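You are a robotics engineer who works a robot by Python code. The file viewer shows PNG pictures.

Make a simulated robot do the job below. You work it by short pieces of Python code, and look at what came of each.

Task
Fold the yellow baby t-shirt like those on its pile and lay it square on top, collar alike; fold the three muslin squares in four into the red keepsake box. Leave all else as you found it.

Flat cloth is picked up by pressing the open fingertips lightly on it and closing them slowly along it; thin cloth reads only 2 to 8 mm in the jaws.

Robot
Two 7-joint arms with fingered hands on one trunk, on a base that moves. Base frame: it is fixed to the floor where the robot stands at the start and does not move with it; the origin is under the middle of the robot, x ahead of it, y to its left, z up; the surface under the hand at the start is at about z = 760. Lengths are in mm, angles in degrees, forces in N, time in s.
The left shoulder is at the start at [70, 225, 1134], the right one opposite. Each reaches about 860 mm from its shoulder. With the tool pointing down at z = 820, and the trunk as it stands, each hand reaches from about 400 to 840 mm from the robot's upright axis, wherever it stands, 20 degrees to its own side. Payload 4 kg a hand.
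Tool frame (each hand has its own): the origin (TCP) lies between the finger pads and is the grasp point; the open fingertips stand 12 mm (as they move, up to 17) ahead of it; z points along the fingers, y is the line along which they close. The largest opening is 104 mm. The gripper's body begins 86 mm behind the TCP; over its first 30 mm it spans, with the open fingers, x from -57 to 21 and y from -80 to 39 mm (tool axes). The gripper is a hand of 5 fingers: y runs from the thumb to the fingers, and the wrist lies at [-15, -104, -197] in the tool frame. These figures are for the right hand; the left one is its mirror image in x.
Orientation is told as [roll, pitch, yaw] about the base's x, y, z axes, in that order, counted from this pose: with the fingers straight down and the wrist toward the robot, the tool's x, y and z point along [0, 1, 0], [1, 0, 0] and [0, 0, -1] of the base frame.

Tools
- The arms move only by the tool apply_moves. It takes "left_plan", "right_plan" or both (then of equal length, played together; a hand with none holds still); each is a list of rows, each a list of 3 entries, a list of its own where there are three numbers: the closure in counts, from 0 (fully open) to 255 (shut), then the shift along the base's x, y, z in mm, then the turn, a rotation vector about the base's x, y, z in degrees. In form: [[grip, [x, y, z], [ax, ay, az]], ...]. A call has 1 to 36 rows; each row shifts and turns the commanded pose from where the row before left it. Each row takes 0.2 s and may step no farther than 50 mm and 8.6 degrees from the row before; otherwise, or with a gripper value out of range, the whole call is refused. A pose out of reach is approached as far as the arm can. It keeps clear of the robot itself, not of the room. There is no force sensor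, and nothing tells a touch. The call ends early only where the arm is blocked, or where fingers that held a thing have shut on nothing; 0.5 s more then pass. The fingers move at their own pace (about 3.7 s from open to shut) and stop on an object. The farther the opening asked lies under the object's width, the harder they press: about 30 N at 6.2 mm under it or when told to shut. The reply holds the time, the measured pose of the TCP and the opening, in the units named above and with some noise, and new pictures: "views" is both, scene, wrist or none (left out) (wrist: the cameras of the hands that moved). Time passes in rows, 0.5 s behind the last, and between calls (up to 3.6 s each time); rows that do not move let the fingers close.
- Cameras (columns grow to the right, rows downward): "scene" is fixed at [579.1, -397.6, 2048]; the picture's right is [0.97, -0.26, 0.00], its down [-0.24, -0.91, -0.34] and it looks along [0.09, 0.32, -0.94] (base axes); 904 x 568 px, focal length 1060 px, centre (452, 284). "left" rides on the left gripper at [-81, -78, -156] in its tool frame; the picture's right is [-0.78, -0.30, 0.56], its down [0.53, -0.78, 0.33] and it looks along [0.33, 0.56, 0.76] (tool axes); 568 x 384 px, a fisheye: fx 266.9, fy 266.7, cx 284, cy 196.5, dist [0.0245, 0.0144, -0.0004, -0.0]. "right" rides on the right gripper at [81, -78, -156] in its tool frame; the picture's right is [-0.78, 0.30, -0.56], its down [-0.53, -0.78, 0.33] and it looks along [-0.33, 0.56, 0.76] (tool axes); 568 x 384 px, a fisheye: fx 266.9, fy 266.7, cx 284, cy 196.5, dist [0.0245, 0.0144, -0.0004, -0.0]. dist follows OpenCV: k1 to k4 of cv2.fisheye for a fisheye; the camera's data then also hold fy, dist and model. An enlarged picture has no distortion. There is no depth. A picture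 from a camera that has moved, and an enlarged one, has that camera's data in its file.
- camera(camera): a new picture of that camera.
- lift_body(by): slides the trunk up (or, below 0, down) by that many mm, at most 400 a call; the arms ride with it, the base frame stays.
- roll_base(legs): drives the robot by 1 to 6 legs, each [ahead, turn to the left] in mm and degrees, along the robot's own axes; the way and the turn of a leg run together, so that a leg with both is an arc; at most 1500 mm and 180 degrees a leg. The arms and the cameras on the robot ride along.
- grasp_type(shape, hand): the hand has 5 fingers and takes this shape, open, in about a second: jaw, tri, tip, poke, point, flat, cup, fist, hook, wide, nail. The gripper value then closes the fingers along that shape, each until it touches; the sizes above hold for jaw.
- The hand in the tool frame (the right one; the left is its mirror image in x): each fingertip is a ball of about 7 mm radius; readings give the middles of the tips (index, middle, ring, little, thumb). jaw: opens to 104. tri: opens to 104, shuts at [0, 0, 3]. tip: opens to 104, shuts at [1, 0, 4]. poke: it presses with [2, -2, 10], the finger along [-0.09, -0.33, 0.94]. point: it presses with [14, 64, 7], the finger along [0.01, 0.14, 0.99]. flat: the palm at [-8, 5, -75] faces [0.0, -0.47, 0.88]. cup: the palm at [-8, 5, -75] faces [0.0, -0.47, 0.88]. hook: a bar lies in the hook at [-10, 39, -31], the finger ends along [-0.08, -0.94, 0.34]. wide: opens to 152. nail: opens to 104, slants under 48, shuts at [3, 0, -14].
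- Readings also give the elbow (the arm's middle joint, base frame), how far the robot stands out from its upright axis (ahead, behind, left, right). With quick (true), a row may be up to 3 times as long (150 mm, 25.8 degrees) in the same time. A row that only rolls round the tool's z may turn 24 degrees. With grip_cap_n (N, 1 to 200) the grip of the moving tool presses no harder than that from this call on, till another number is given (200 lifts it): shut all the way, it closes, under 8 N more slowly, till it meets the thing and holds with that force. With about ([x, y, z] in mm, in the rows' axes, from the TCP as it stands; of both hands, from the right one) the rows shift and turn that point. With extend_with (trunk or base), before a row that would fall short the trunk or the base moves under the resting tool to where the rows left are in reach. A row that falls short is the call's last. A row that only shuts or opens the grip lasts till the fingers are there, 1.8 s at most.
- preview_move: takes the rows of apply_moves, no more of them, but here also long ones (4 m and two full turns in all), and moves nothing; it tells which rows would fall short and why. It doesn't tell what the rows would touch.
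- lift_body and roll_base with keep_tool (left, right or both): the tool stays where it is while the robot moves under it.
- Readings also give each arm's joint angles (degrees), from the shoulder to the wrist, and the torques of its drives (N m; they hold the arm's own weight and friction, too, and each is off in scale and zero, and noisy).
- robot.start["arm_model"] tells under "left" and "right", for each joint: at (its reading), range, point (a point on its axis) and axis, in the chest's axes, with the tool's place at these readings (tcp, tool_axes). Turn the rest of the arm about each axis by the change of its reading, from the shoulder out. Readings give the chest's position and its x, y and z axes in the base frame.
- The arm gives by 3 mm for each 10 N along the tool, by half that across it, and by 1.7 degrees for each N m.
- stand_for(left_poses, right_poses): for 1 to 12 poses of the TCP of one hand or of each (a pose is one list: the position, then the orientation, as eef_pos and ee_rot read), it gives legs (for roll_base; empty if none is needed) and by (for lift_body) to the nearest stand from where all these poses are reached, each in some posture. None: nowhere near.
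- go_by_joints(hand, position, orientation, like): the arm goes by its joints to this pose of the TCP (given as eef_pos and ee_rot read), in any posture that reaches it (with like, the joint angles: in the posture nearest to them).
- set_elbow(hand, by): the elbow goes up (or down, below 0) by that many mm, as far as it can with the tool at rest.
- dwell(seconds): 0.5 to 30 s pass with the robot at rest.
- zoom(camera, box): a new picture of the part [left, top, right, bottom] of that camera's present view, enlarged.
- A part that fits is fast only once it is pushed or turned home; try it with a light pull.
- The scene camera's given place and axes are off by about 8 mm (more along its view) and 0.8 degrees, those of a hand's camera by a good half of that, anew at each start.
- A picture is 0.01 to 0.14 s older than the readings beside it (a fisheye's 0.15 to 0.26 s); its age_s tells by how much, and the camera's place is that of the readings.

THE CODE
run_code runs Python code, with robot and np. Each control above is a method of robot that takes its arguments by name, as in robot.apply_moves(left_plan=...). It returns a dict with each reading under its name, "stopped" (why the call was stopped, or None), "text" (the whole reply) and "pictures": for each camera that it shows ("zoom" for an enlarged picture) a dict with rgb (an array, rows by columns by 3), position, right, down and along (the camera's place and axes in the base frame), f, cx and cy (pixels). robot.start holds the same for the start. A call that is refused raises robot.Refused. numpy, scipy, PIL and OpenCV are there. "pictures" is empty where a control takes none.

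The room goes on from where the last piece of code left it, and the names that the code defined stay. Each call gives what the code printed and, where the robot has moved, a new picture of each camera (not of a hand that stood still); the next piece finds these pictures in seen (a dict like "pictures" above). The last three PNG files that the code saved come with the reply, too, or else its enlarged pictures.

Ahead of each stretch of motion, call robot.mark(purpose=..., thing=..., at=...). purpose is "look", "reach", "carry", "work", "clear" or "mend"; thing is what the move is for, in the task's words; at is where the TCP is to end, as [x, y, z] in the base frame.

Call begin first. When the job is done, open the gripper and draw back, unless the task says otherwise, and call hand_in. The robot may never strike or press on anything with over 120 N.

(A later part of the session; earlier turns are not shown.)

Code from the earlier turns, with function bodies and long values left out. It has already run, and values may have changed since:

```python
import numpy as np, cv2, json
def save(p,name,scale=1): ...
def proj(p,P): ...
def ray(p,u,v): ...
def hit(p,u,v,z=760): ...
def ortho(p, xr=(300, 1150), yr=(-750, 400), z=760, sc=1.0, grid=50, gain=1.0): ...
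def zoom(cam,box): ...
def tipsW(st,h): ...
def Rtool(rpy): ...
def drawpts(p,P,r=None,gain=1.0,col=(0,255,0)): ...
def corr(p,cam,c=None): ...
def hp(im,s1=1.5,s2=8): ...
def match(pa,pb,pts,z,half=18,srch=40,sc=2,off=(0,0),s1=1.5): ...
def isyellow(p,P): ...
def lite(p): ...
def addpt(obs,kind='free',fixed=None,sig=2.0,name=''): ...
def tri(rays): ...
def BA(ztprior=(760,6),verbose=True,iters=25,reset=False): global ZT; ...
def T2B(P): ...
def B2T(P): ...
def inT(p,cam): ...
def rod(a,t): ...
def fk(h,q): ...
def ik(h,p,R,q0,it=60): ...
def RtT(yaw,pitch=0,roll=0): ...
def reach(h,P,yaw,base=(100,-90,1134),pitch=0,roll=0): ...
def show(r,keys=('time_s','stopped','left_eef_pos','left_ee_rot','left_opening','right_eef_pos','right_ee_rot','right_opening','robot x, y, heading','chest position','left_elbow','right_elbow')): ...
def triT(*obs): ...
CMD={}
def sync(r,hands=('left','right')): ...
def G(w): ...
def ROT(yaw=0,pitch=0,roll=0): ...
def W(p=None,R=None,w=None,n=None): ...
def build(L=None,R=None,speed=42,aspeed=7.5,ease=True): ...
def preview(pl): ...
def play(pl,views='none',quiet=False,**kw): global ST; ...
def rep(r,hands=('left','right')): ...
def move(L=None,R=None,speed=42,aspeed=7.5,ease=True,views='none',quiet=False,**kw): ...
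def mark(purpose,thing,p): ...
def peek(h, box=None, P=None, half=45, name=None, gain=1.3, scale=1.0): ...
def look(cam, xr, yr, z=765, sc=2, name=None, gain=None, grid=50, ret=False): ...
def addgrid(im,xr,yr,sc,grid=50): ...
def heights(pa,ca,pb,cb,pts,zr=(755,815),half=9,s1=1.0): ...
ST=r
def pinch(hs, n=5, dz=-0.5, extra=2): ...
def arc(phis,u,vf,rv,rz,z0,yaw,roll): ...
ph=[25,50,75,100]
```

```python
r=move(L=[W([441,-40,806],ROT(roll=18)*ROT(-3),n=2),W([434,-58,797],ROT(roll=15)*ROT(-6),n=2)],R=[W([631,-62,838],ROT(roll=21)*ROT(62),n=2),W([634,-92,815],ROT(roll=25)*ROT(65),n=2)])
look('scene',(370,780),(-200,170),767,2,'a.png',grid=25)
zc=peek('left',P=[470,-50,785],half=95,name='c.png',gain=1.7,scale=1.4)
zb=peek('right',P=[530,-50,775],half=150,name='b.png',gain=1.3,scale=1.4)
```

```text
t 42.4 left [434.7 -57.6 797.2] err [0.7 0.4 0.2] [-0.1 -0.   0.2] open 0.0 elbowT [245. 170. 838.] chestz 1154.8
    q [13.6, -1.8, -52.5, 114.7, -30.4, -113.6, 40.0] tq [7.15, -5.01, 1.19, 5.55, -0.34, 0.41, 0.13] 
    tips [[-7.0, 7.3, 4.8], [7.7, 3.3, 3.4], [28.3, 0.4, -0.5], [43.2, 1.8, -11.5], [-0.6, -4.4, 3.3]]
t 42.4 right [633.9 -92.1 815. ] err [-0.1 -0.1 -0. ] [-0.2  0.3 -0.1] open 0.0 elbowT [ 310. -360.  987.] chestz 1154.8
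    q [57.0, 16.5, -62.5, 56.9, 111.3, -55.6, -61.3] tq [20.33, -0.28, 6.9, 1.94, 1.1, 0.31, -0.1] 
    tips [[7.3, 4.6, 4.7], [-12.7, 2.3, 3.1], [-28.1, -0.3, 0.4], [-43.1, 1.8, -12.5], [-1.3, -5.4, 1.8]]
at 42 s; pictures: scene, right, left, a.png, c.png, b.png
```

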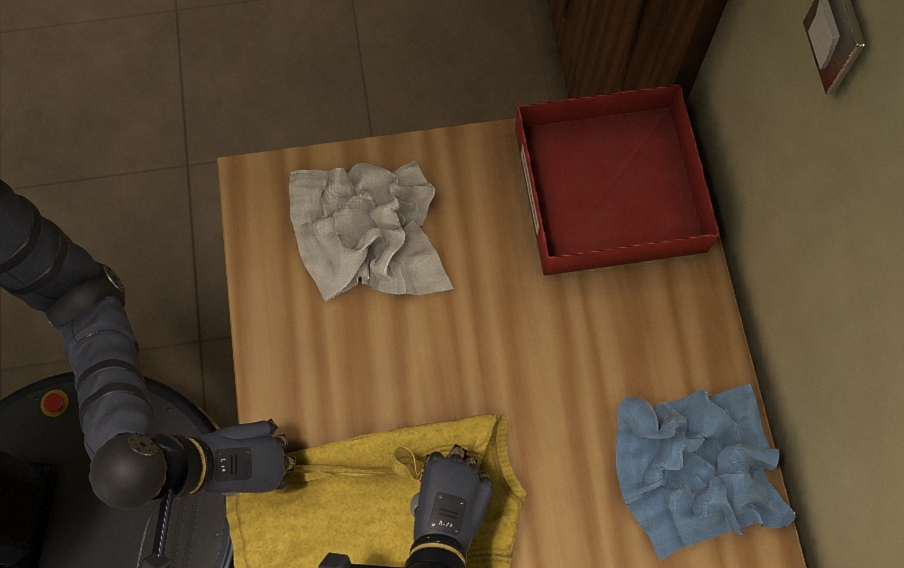

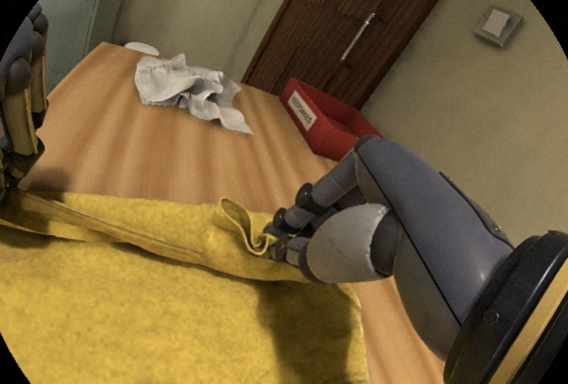

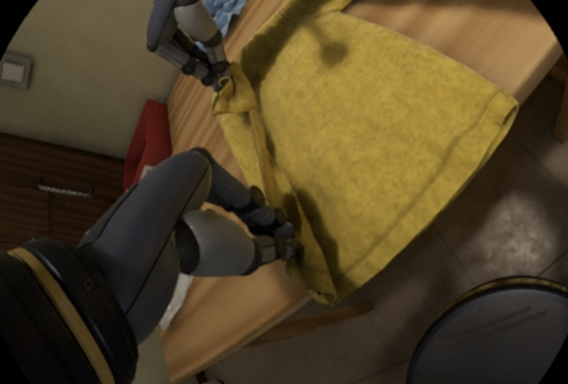

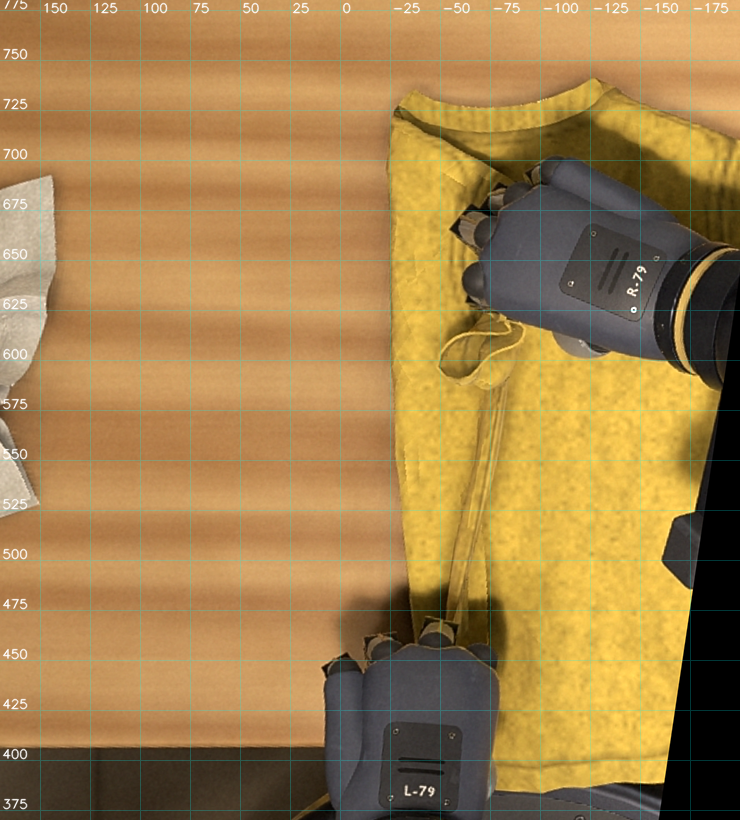

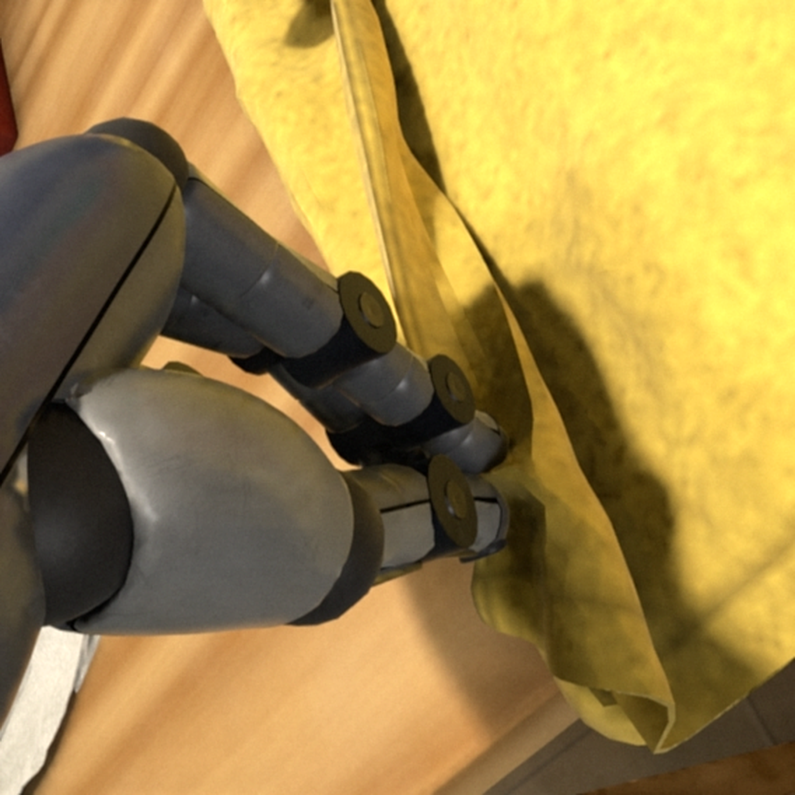

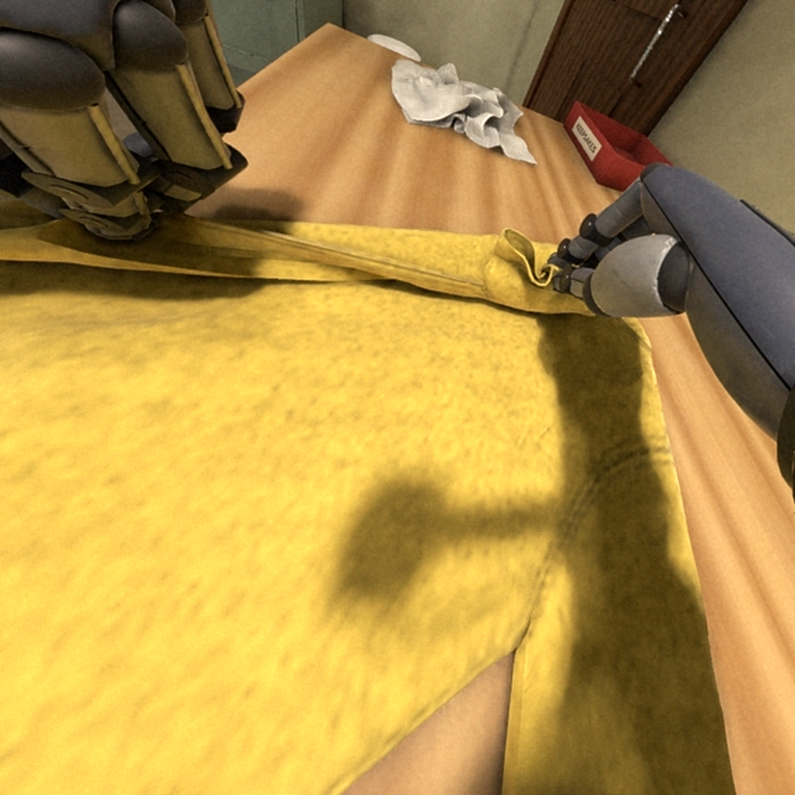

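```python
r=move(L=[W([432,-60,794],w=30,n=5),W([428,-80,812],ROT(roll=8)*ROT(-8),n=2),W([415,-85,850],ROT(-10),n=2)],ease=False)
look('scene',(370,780),(-200,170),767,2,'a.png',grid=25)
zc=peek('left',P=[470,-50,775],half=95,name='c.png',gain=1.7,scale=1.4)
zb=peek('right',P=[500,-50,775],half=120,name='b.png',gain=1.3,scale=1.4)
```

```text
t 44.6 left [415.2 -85.3 849.4] err [ 0.2 -0.3 -0.6] [0.2 0.1 0.1] open 29.0 elbowT [257. 172. 841.] chestz 1154.7
    q [15.6, -1.1, -52.4, 126.0, -20.6, -113.8, 44.9] tq [7.62, -4.66, 1.16, 5.26, -0.32, 0.49, 0.09] 
    tips [[-6.3, 22.1, 4.1], [11.4, 21.8, 3.9], [27.4, 23.2, -0.2], [42.6, 24.0, -11.7], [-0.2, -22.8, 2.9]]
at 45 s; pictures: scene, left, a.png, c.png, b.png
```

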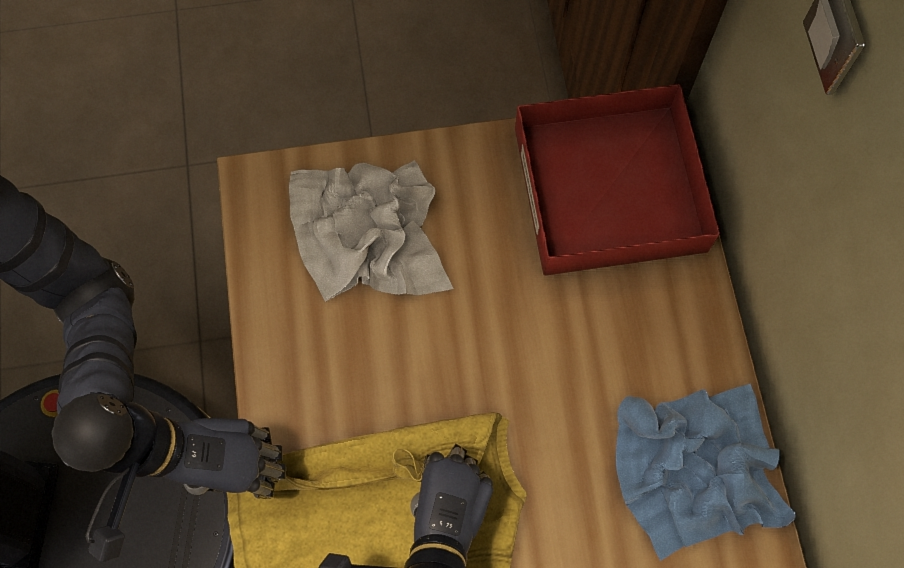

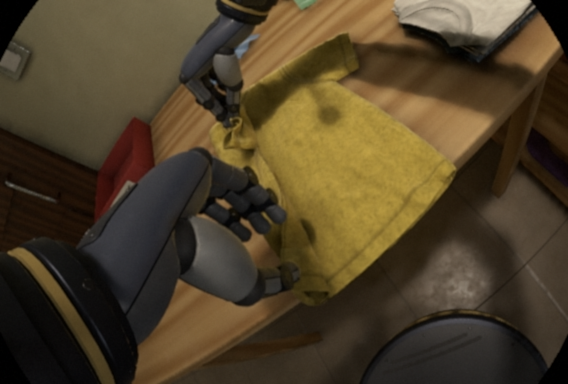

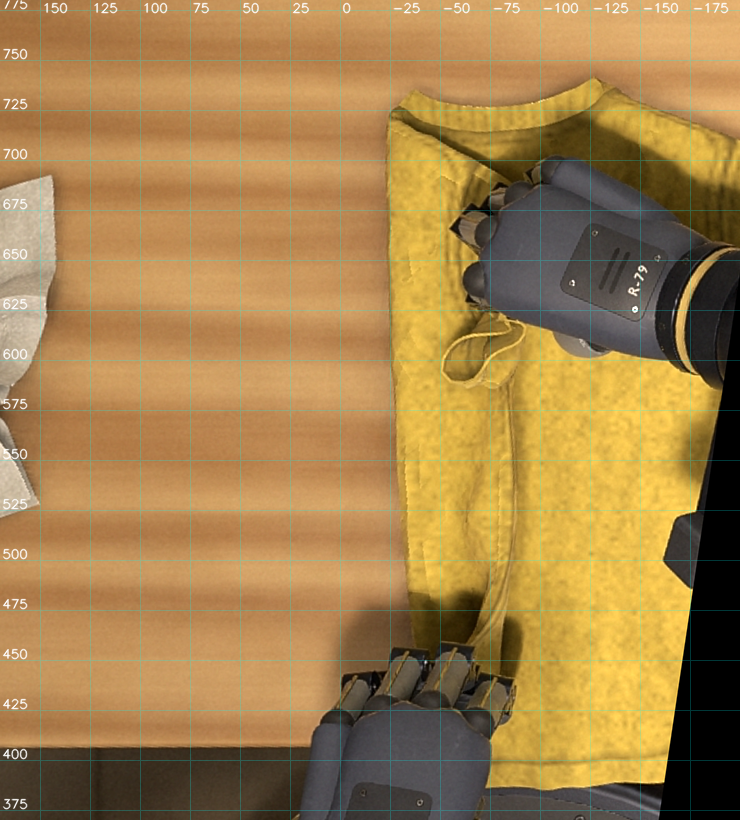

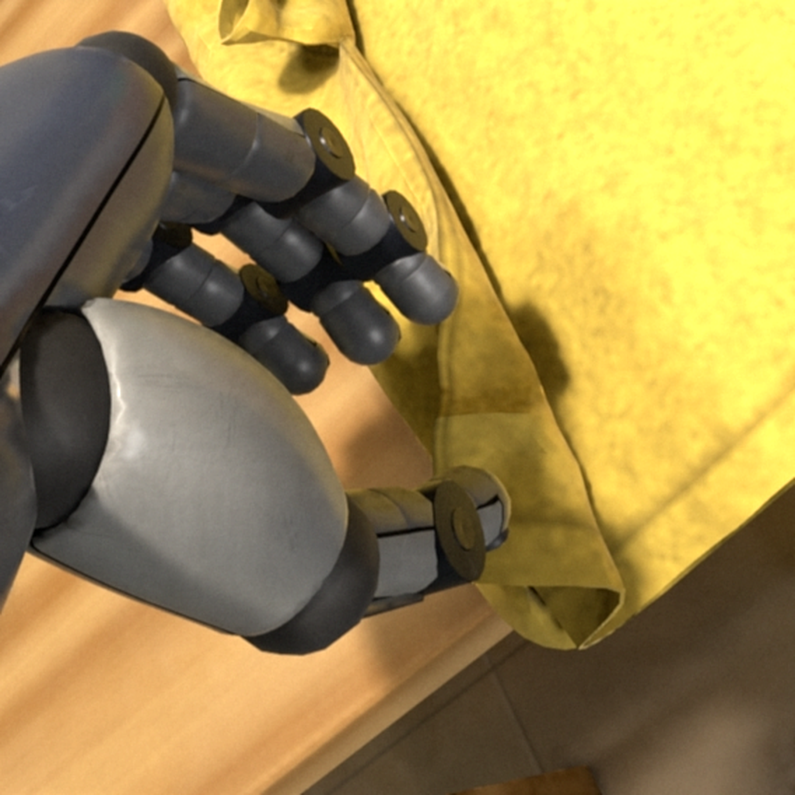

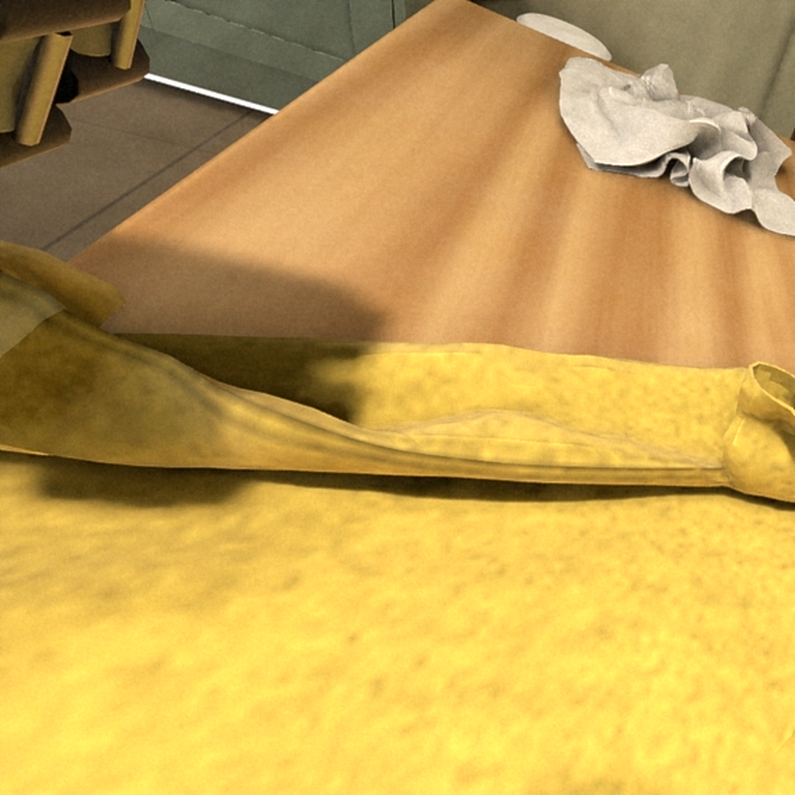

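```python
r=move(R=[W([634,-80,800],ROT(roll=25)*ROT(65),n=2),W([634,-64,792],ROT(roll=25)*ROT(65),n=3)])
look('scene',(370,780),(-200,170),767,2,'a.png',grid=25)
zc=peek('left',P=[600,-50,775],half=60,name='c.png',gain=1.7,scale=1.4)
zb=peek('right',P=[560,-50,775],half=150,name='b.png',gain=1.3,scale=1.4)
```

```text
t 46.0 right [634.4 -63.4 792.2] err [0.4 0.6 0.2] [ 0.1  0.3 -0.1] open 0.0 elbowT [ 313. -337.  976.] chestz 1154.7
    q [55.1, 12.4, -62.5, 53.6, 110.1, -53.4, -63.1] tq [19.15, -0.69, 6.84, 2.28, 1.12, 0.33, -0.12] 
    tips [[7.3, 4.6, 4.7], [-12.7, 2.3, 3.1], [-28.1, -0.3, 0.4], [-43.1, 1.8, -12.5], [-1.3, -5.4, 1.8]]
at 46 s; pictures: scene, right, a.png, c.png, b.png
```

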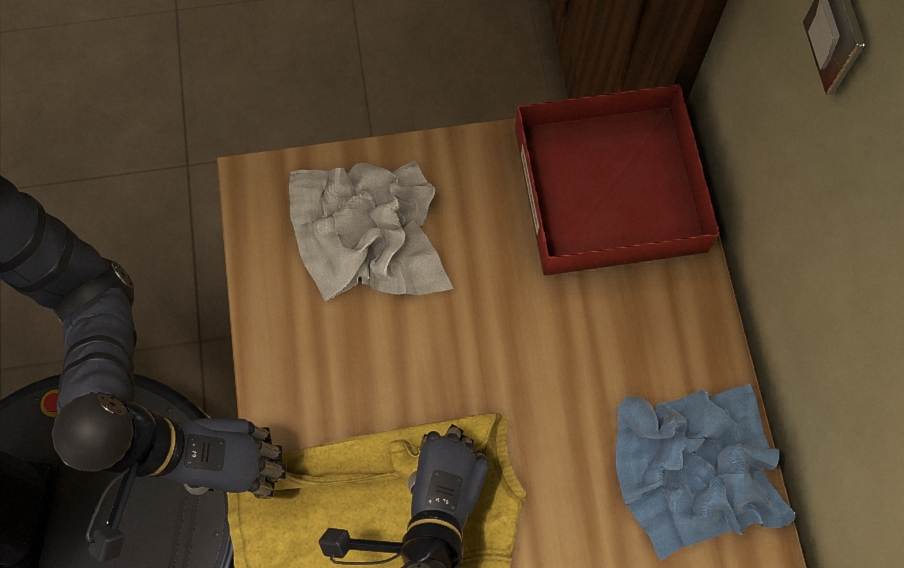

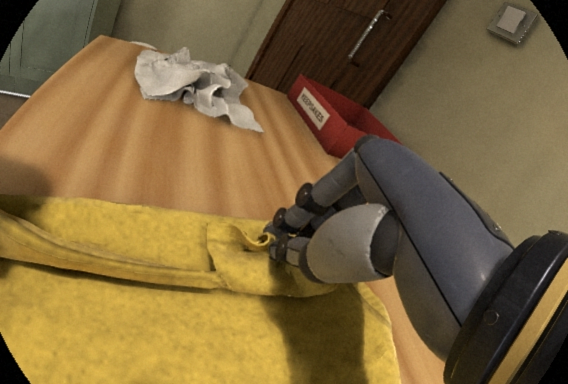

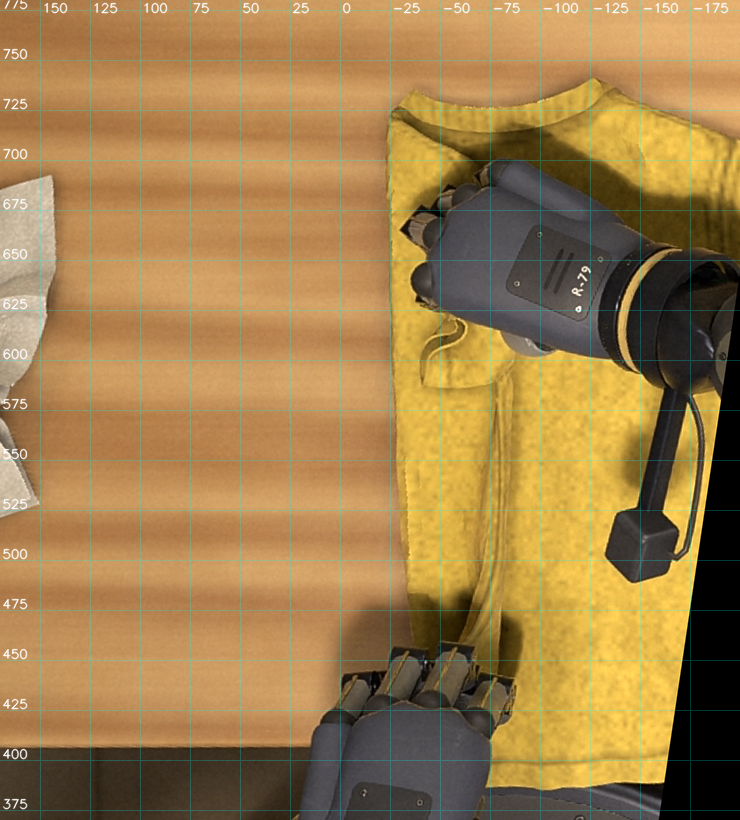

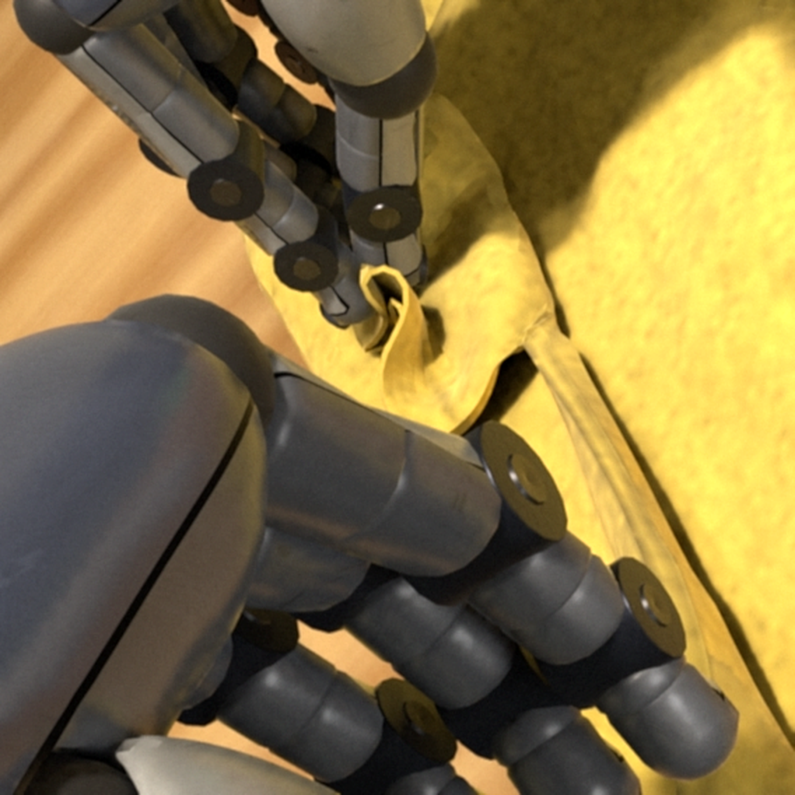

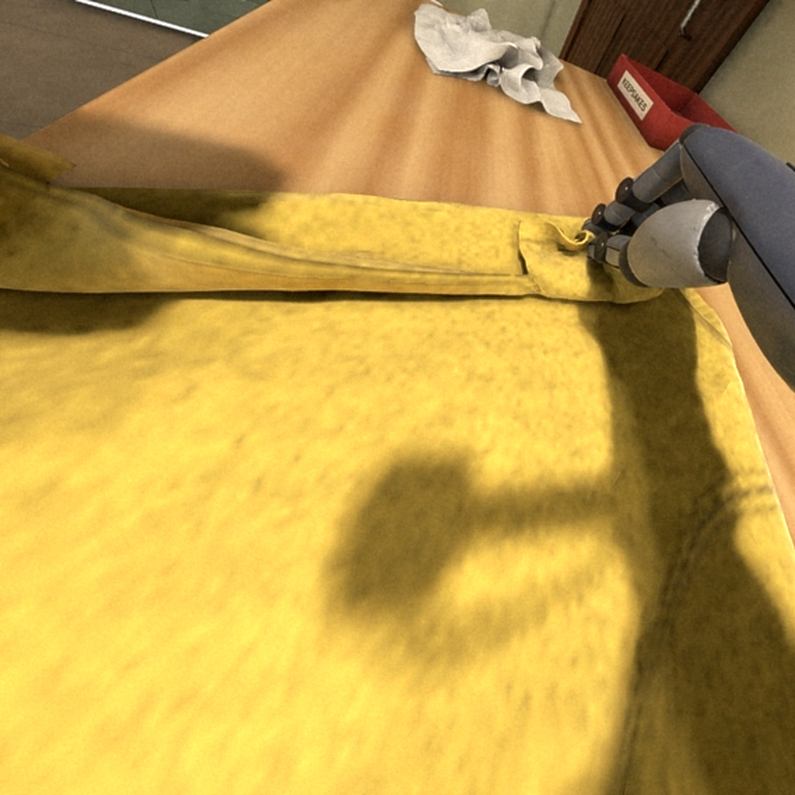

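```python
mark('mend','yellow baby t-shirt (left fold too narrow)',[634,-66,794])
r=move(R=[W([634,-55,825],ROT(roll=22)*ROT(65),n=2),W([634,-22,846],ROT(roll=20)*ROT(65),n=2),W([634,0,840],ROT(roll=20)*ROT(65),n=2),W([634,2,830],ROT(roll=20)*ROT(65),n=1)])
look('scene',(370,780),(-200,170),767,2,'a.png',grid=25)
zc=peek('left',P=[560,-30,785],half=80,name='c.png',gain=1.7,scale=1.4)
zb=peek('right',P=[560,-30,775],half=150,name='b.png',gain=1.3,scale=1.4)
```

```text
t 47.9 right [634.    3.1 830.1] err [0.  1.1 0.1] [ 0.1  0.  -0. ] open 0.0 elbowT [ 336. -316.  998.] chestz 1154.7
    q [60.3, 8.1, -68.3, 60.3, 99.6, -48.9, -45.7] tq [19.2, -1.5, 7.65, 2.44, 0.88, 0.57, -0.2] 
    tips [[7.3, 4.6, 4.7], [-13.1, 3.1, 4.1], [-28.1, -0.3, 0.4], [-43.1, 1.8, -12.5], [-0.7, -3.6, 2.9]]
at 48 s; pictures: scene, right, a.png, c.png, b.png
```

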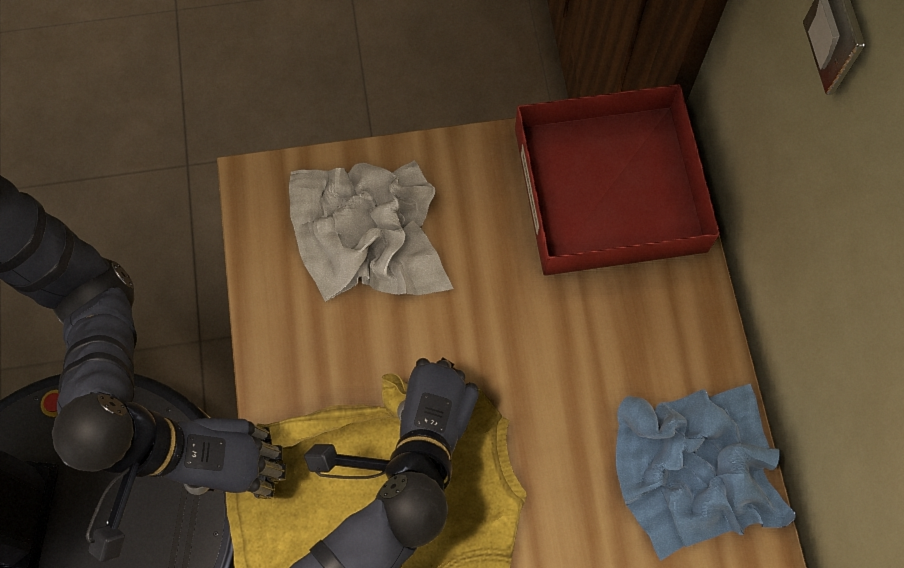

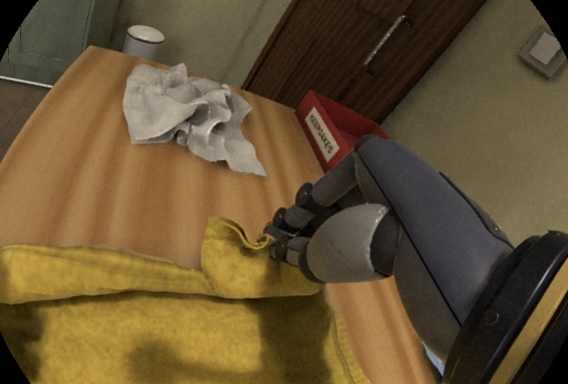

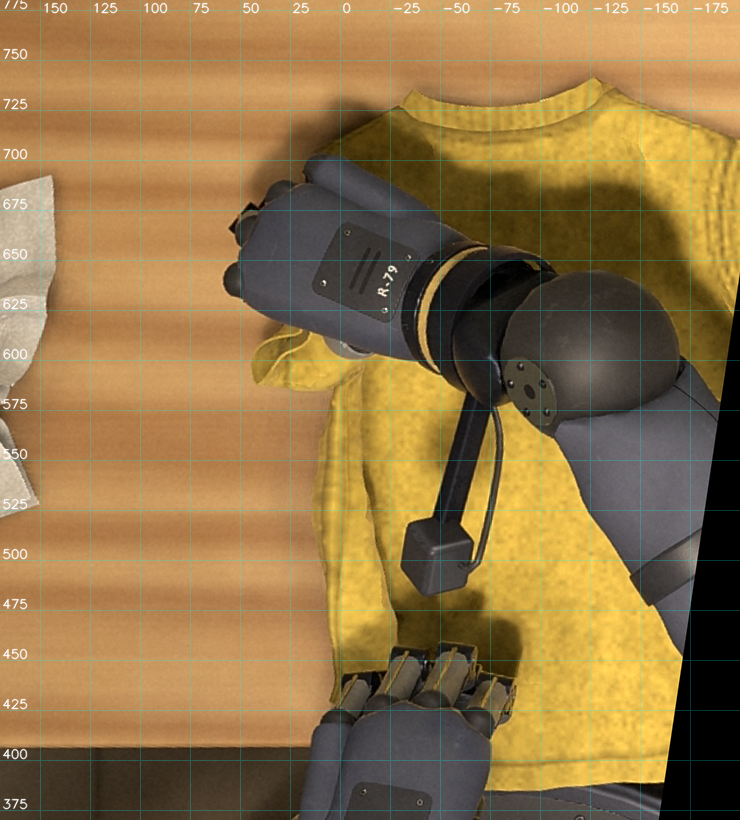

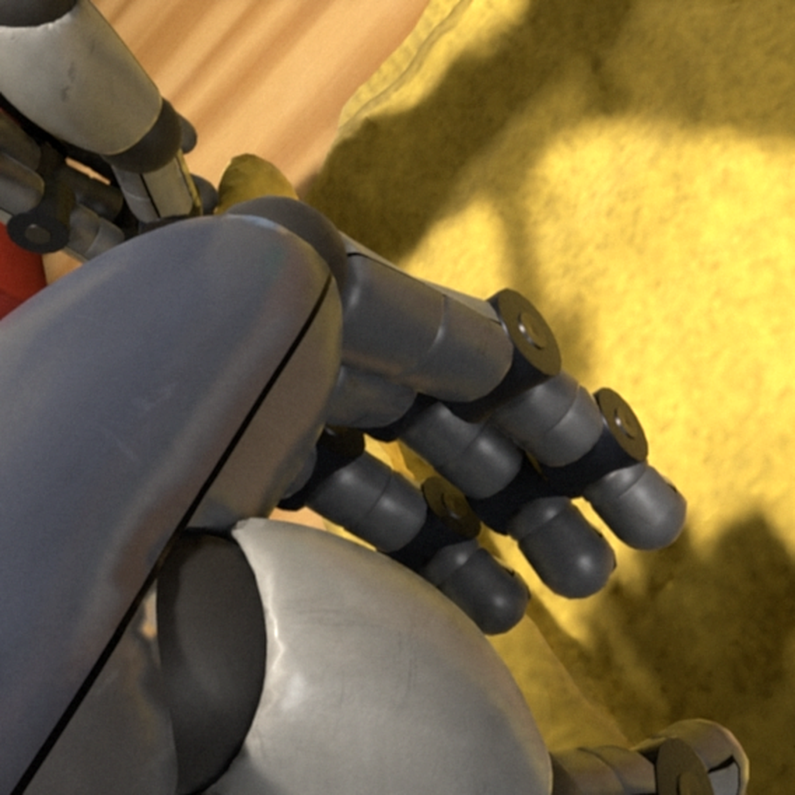

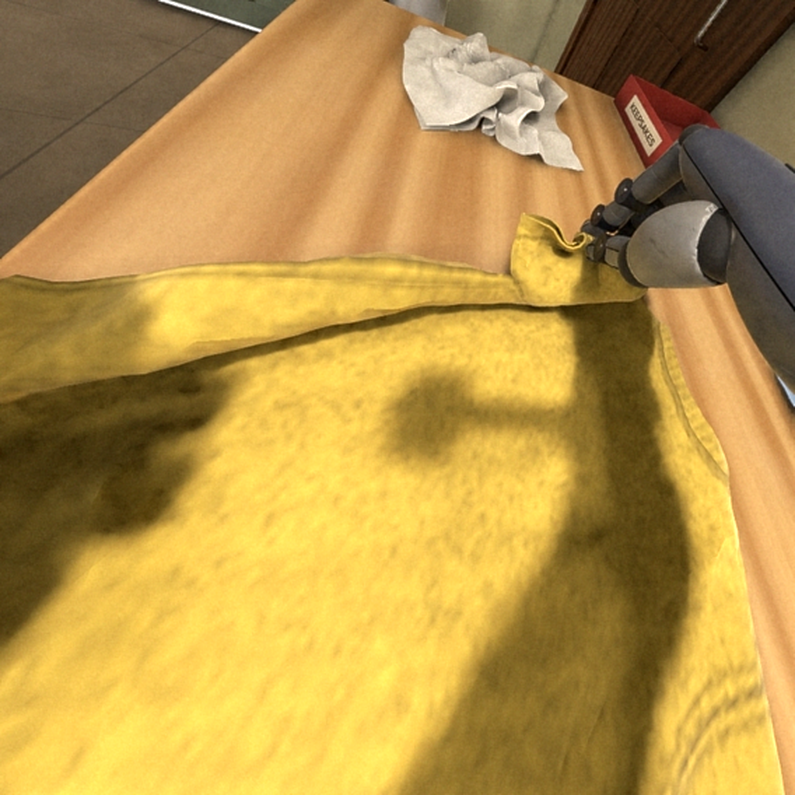

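```python
r=move(R=[W([634,-22,830],ROT(roll=22)*ROT(65),n=2),W([634,-48,816],ROT(roll=26)*ROT(65),n=2),W([634,-62,800],ROT(roll=28)*ROT(65),n=2)],
       L=[W([430,-40,850],-20,10),W([450,20,845],-35,10),W([470,55,820],-45,10)])
look('scene',(370,780),(-200,170),767,2,'a.png',grid=25)
zc=peek('left',P=[480,-20,775],half=120,name='c.png',gain=1.7,scale=1.4)
zb=peek('right',P=[540,-30,775],half=150,name='b.png',gain=1.3,scale=1.4)
```

```text
t 49.9 left [470.9  55.7 819.5] err [ 0.9  0.7 -0.5] [ 0.2 -0.2  0.1] open 9.4 elbowT [251. 366. 872.] chestz 1154.0
    q [6.3, 31.4, -23.2, 133.8, 29.0, -84.7, 11.2] tq [6.74, 2.99, 2.74, 5.7, -0.11, 0.64, 0.18] 
    tips [[-5.4, 12.2, 4.1], [10.8, 12.0, 4.3], [27.8, 12.7, -0.2], [43.4, 14.8, -12.1], [-0.8, -12.9, 2.8]]
t 49.9 right [634.6 -61.4 800.5] err [0.6 0.6 0.5] [-0.1 -0.1  0.2] open 0.0 elbowT [ 311. -335.  972.] chestz 1154.0
    q [54.3, 12.1, -59.9, 53.4, 111.2, -54.8, -64.6] tq [19.88, -0.92, 6.36, 2.09, 1.07, 0.27, -0.03] 
    tips [[7.3, 4.6, 4.7], [-13.1, 3.1, 4.1], [-28.1, -0.3, 0.4], [-43.1, 1.8, -12.5], [-0.7, -3.6, 2.9]]
at 50 s; pictures: scene, right, left, a.png, c.png, b.png
```

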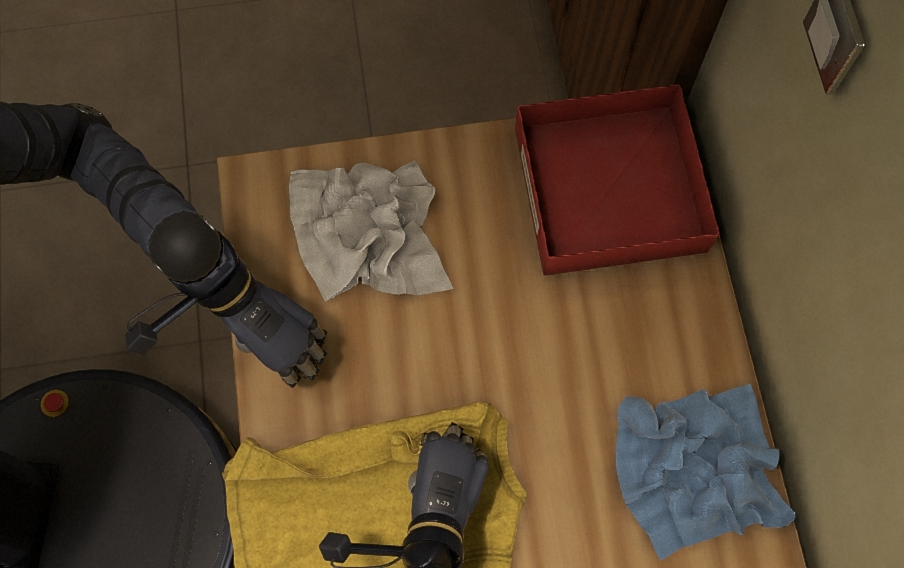

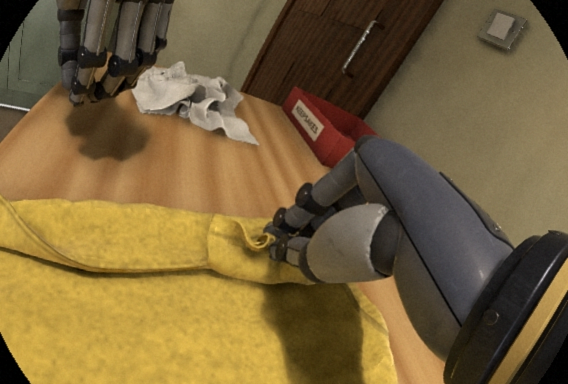

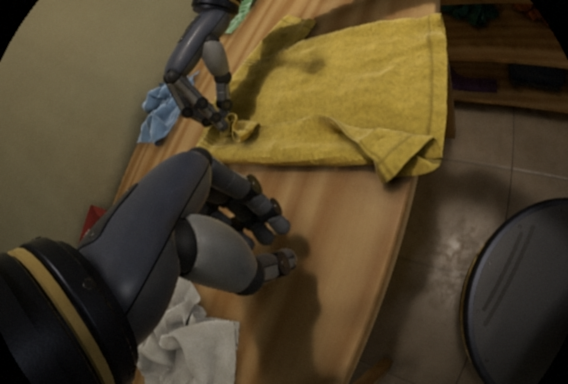

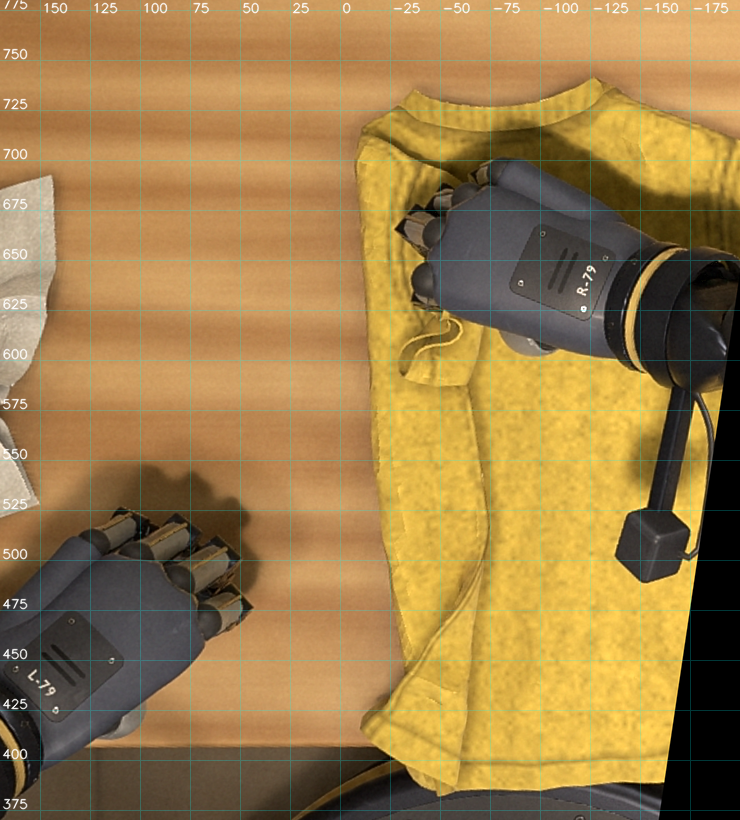

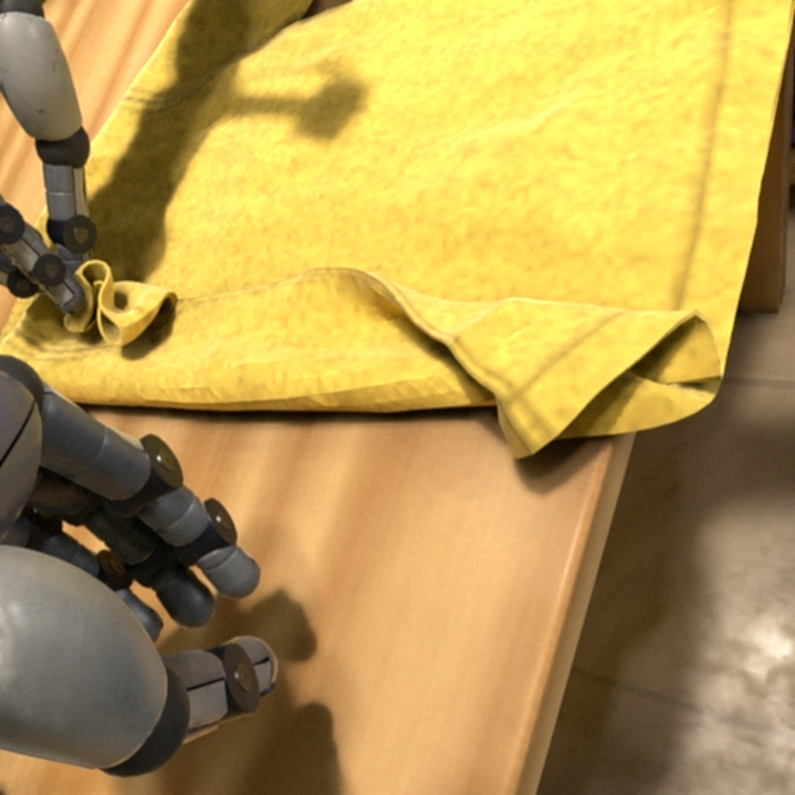

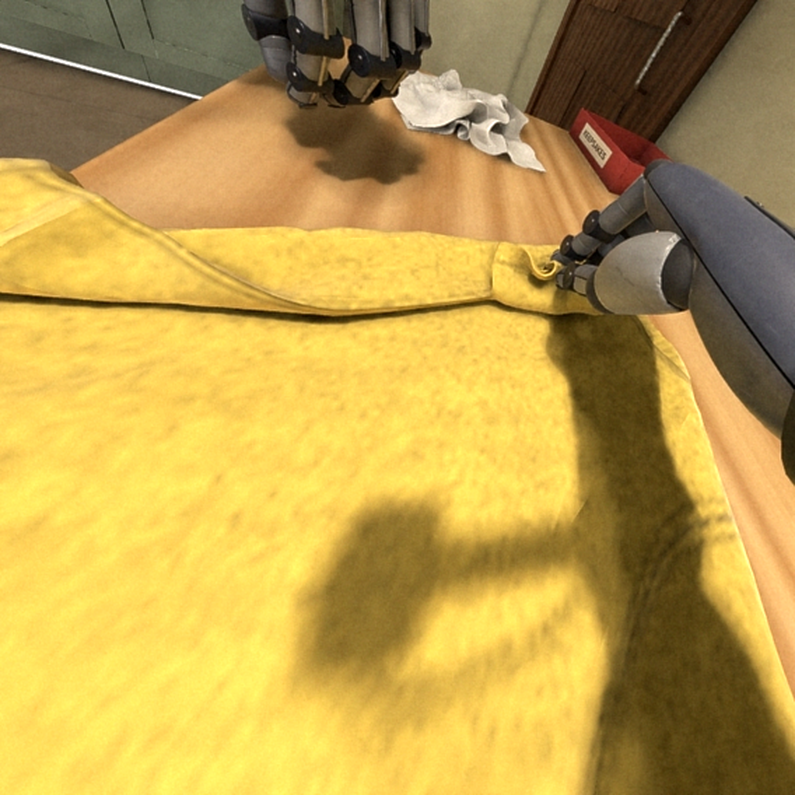

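```python
zs_=peek('scene',P=[450,-40,775],half=50,name='a.png',scale=1.2)
zl_=peek('left',P=[450,-40,775],half=60,name='b.png',scale=1.4,gain=1.6)
def hgt(pa,ca,pb,cb,pts,zr=(758,815),half=7,s1=1.0):
    A_=inT(pa,ca);B_=inT(pb,cb);out=[]
    for (x,y) in pts:
        zs=np.arange(zr[0],zr[1],0.5); sc=[]
        for z in zs:
            a=hp(ortho(A_,(x-half-5,x+half+5),(y-half-5,y+half+5),z,2,0),s1,6)[10:-10,10:-10]
            b=hp(ortho(B_,(x-half-5,x+half+5),(y-half-5,y+half+5),z,2,0),s1,6)[8:-8,8:-8]
            sc.append(cv2.matchTemplate(b,a,cv2.TM_CCOEFF_NORMED).max())
        i=int(np.argmax(sc)); out.append((x,y,float(zs[i]),round(float(sc[i]),2)))
    return out
print(hgt(zs_,'scene',zl_,'left',[(420,-25),(425,-45),(445,-50),(470,-42),(490,-45),(510,-45),(470,-90),(430,-90)]))
```

```text
[(420, -25, 790.0, 0.8), (425, -45, 790.0, 0.69), (445, -50, 797.5, 0.44), (470, -42, 778.0, 0.8), (490, -45, 800.5, 0.51), (510, -45, 758.0, 0.25), (470, -90, 768.0, 0.58), (430, -90, 792.5, 0.87)]
at 50 s; pictures: a.png, b.png
```

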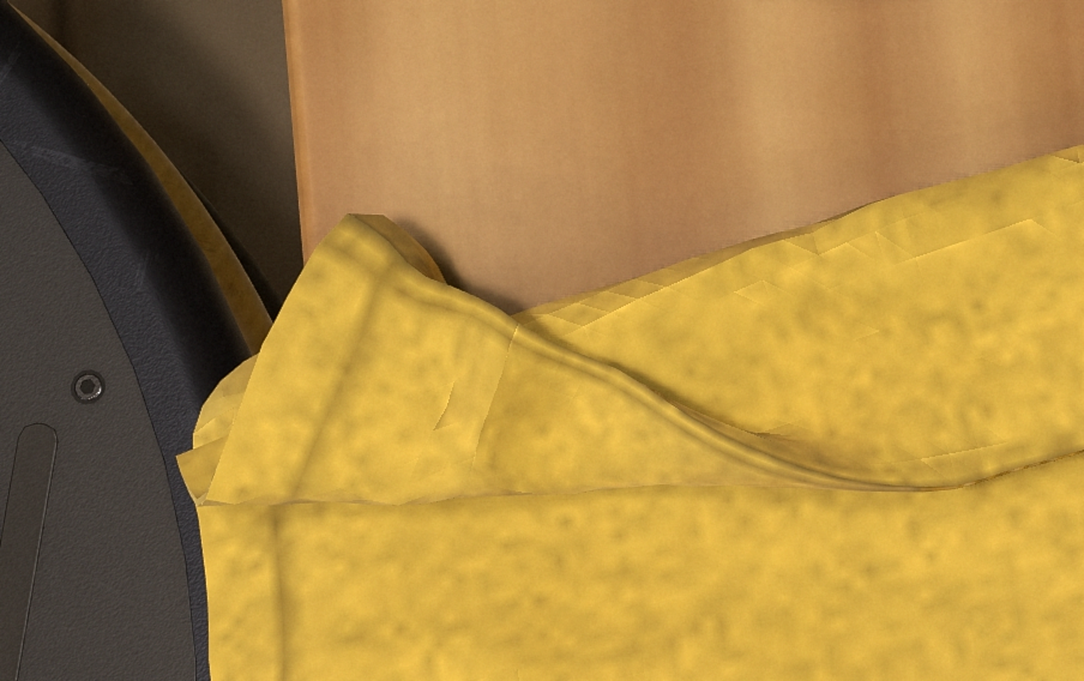

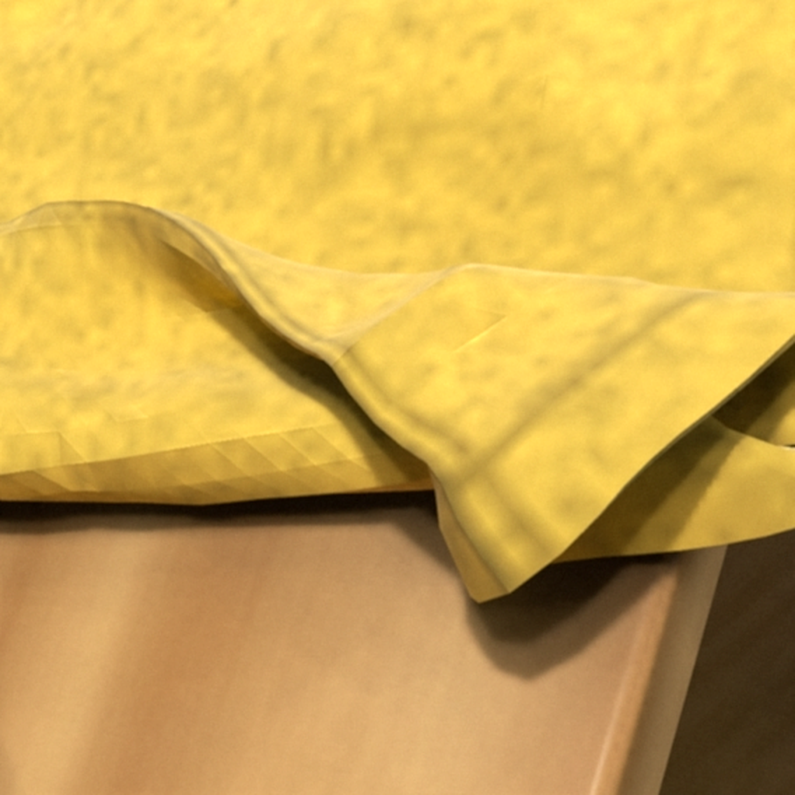

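```python
mark('mend','yellow baby t-shirt (stroke the left hem corner over)',[420,-85,790])
pl=build(L=[W([452,35,795],-85),W([446,12,787],-92,n=2),W([436,-25,789],n=3),W([420,-80,790],n=5)])
preview(pl); r=play(pl)
look('scene',(370,780),(-200,170),767,2,'a.png',grid=25)
zc=peek('left',P=[440,-60,775],half=100,name='c.png',gain=1.7,scale=1.4)
zb=peek('right',P=[480,-50,775],half=120,name='b.png',gain=1.3,scale=1.4)
```

```text
every row is in reach
left fingertips at the last pose, as now bent (base frame): [[401.0, -139.0, 786.0], [417.0, -142.0, 786.0], [434.0, -145.0, 790.0], [449.0, -149.0, 802.0], [410.0, -115.0, 787.0]]
t 53.4 left [420.  -80.4 789.3] err [ 0.  -0.4 -0.7] [ 0.1 -0.  -0. ] open 9.4 elbowT [322. 287. 872.] chestz 1154.0
    q [23.2, 21.1, -44.4, 115.8, 48.4, -80.4, -21.6] tq [10.28, -0.6, 3.32, 5.55, 0.27, 0.8, 0.12] 
    tips [[-5.4, 12.2, 4.1], [10.8, 12.0, 4.3], [27.8, 12.7, -0.2], [43.4, 14.8, -12.1], [-0.8, -12.9, 2.8]]
at 54 s; pictures: scene, left, a.png, c.png, b.png
```

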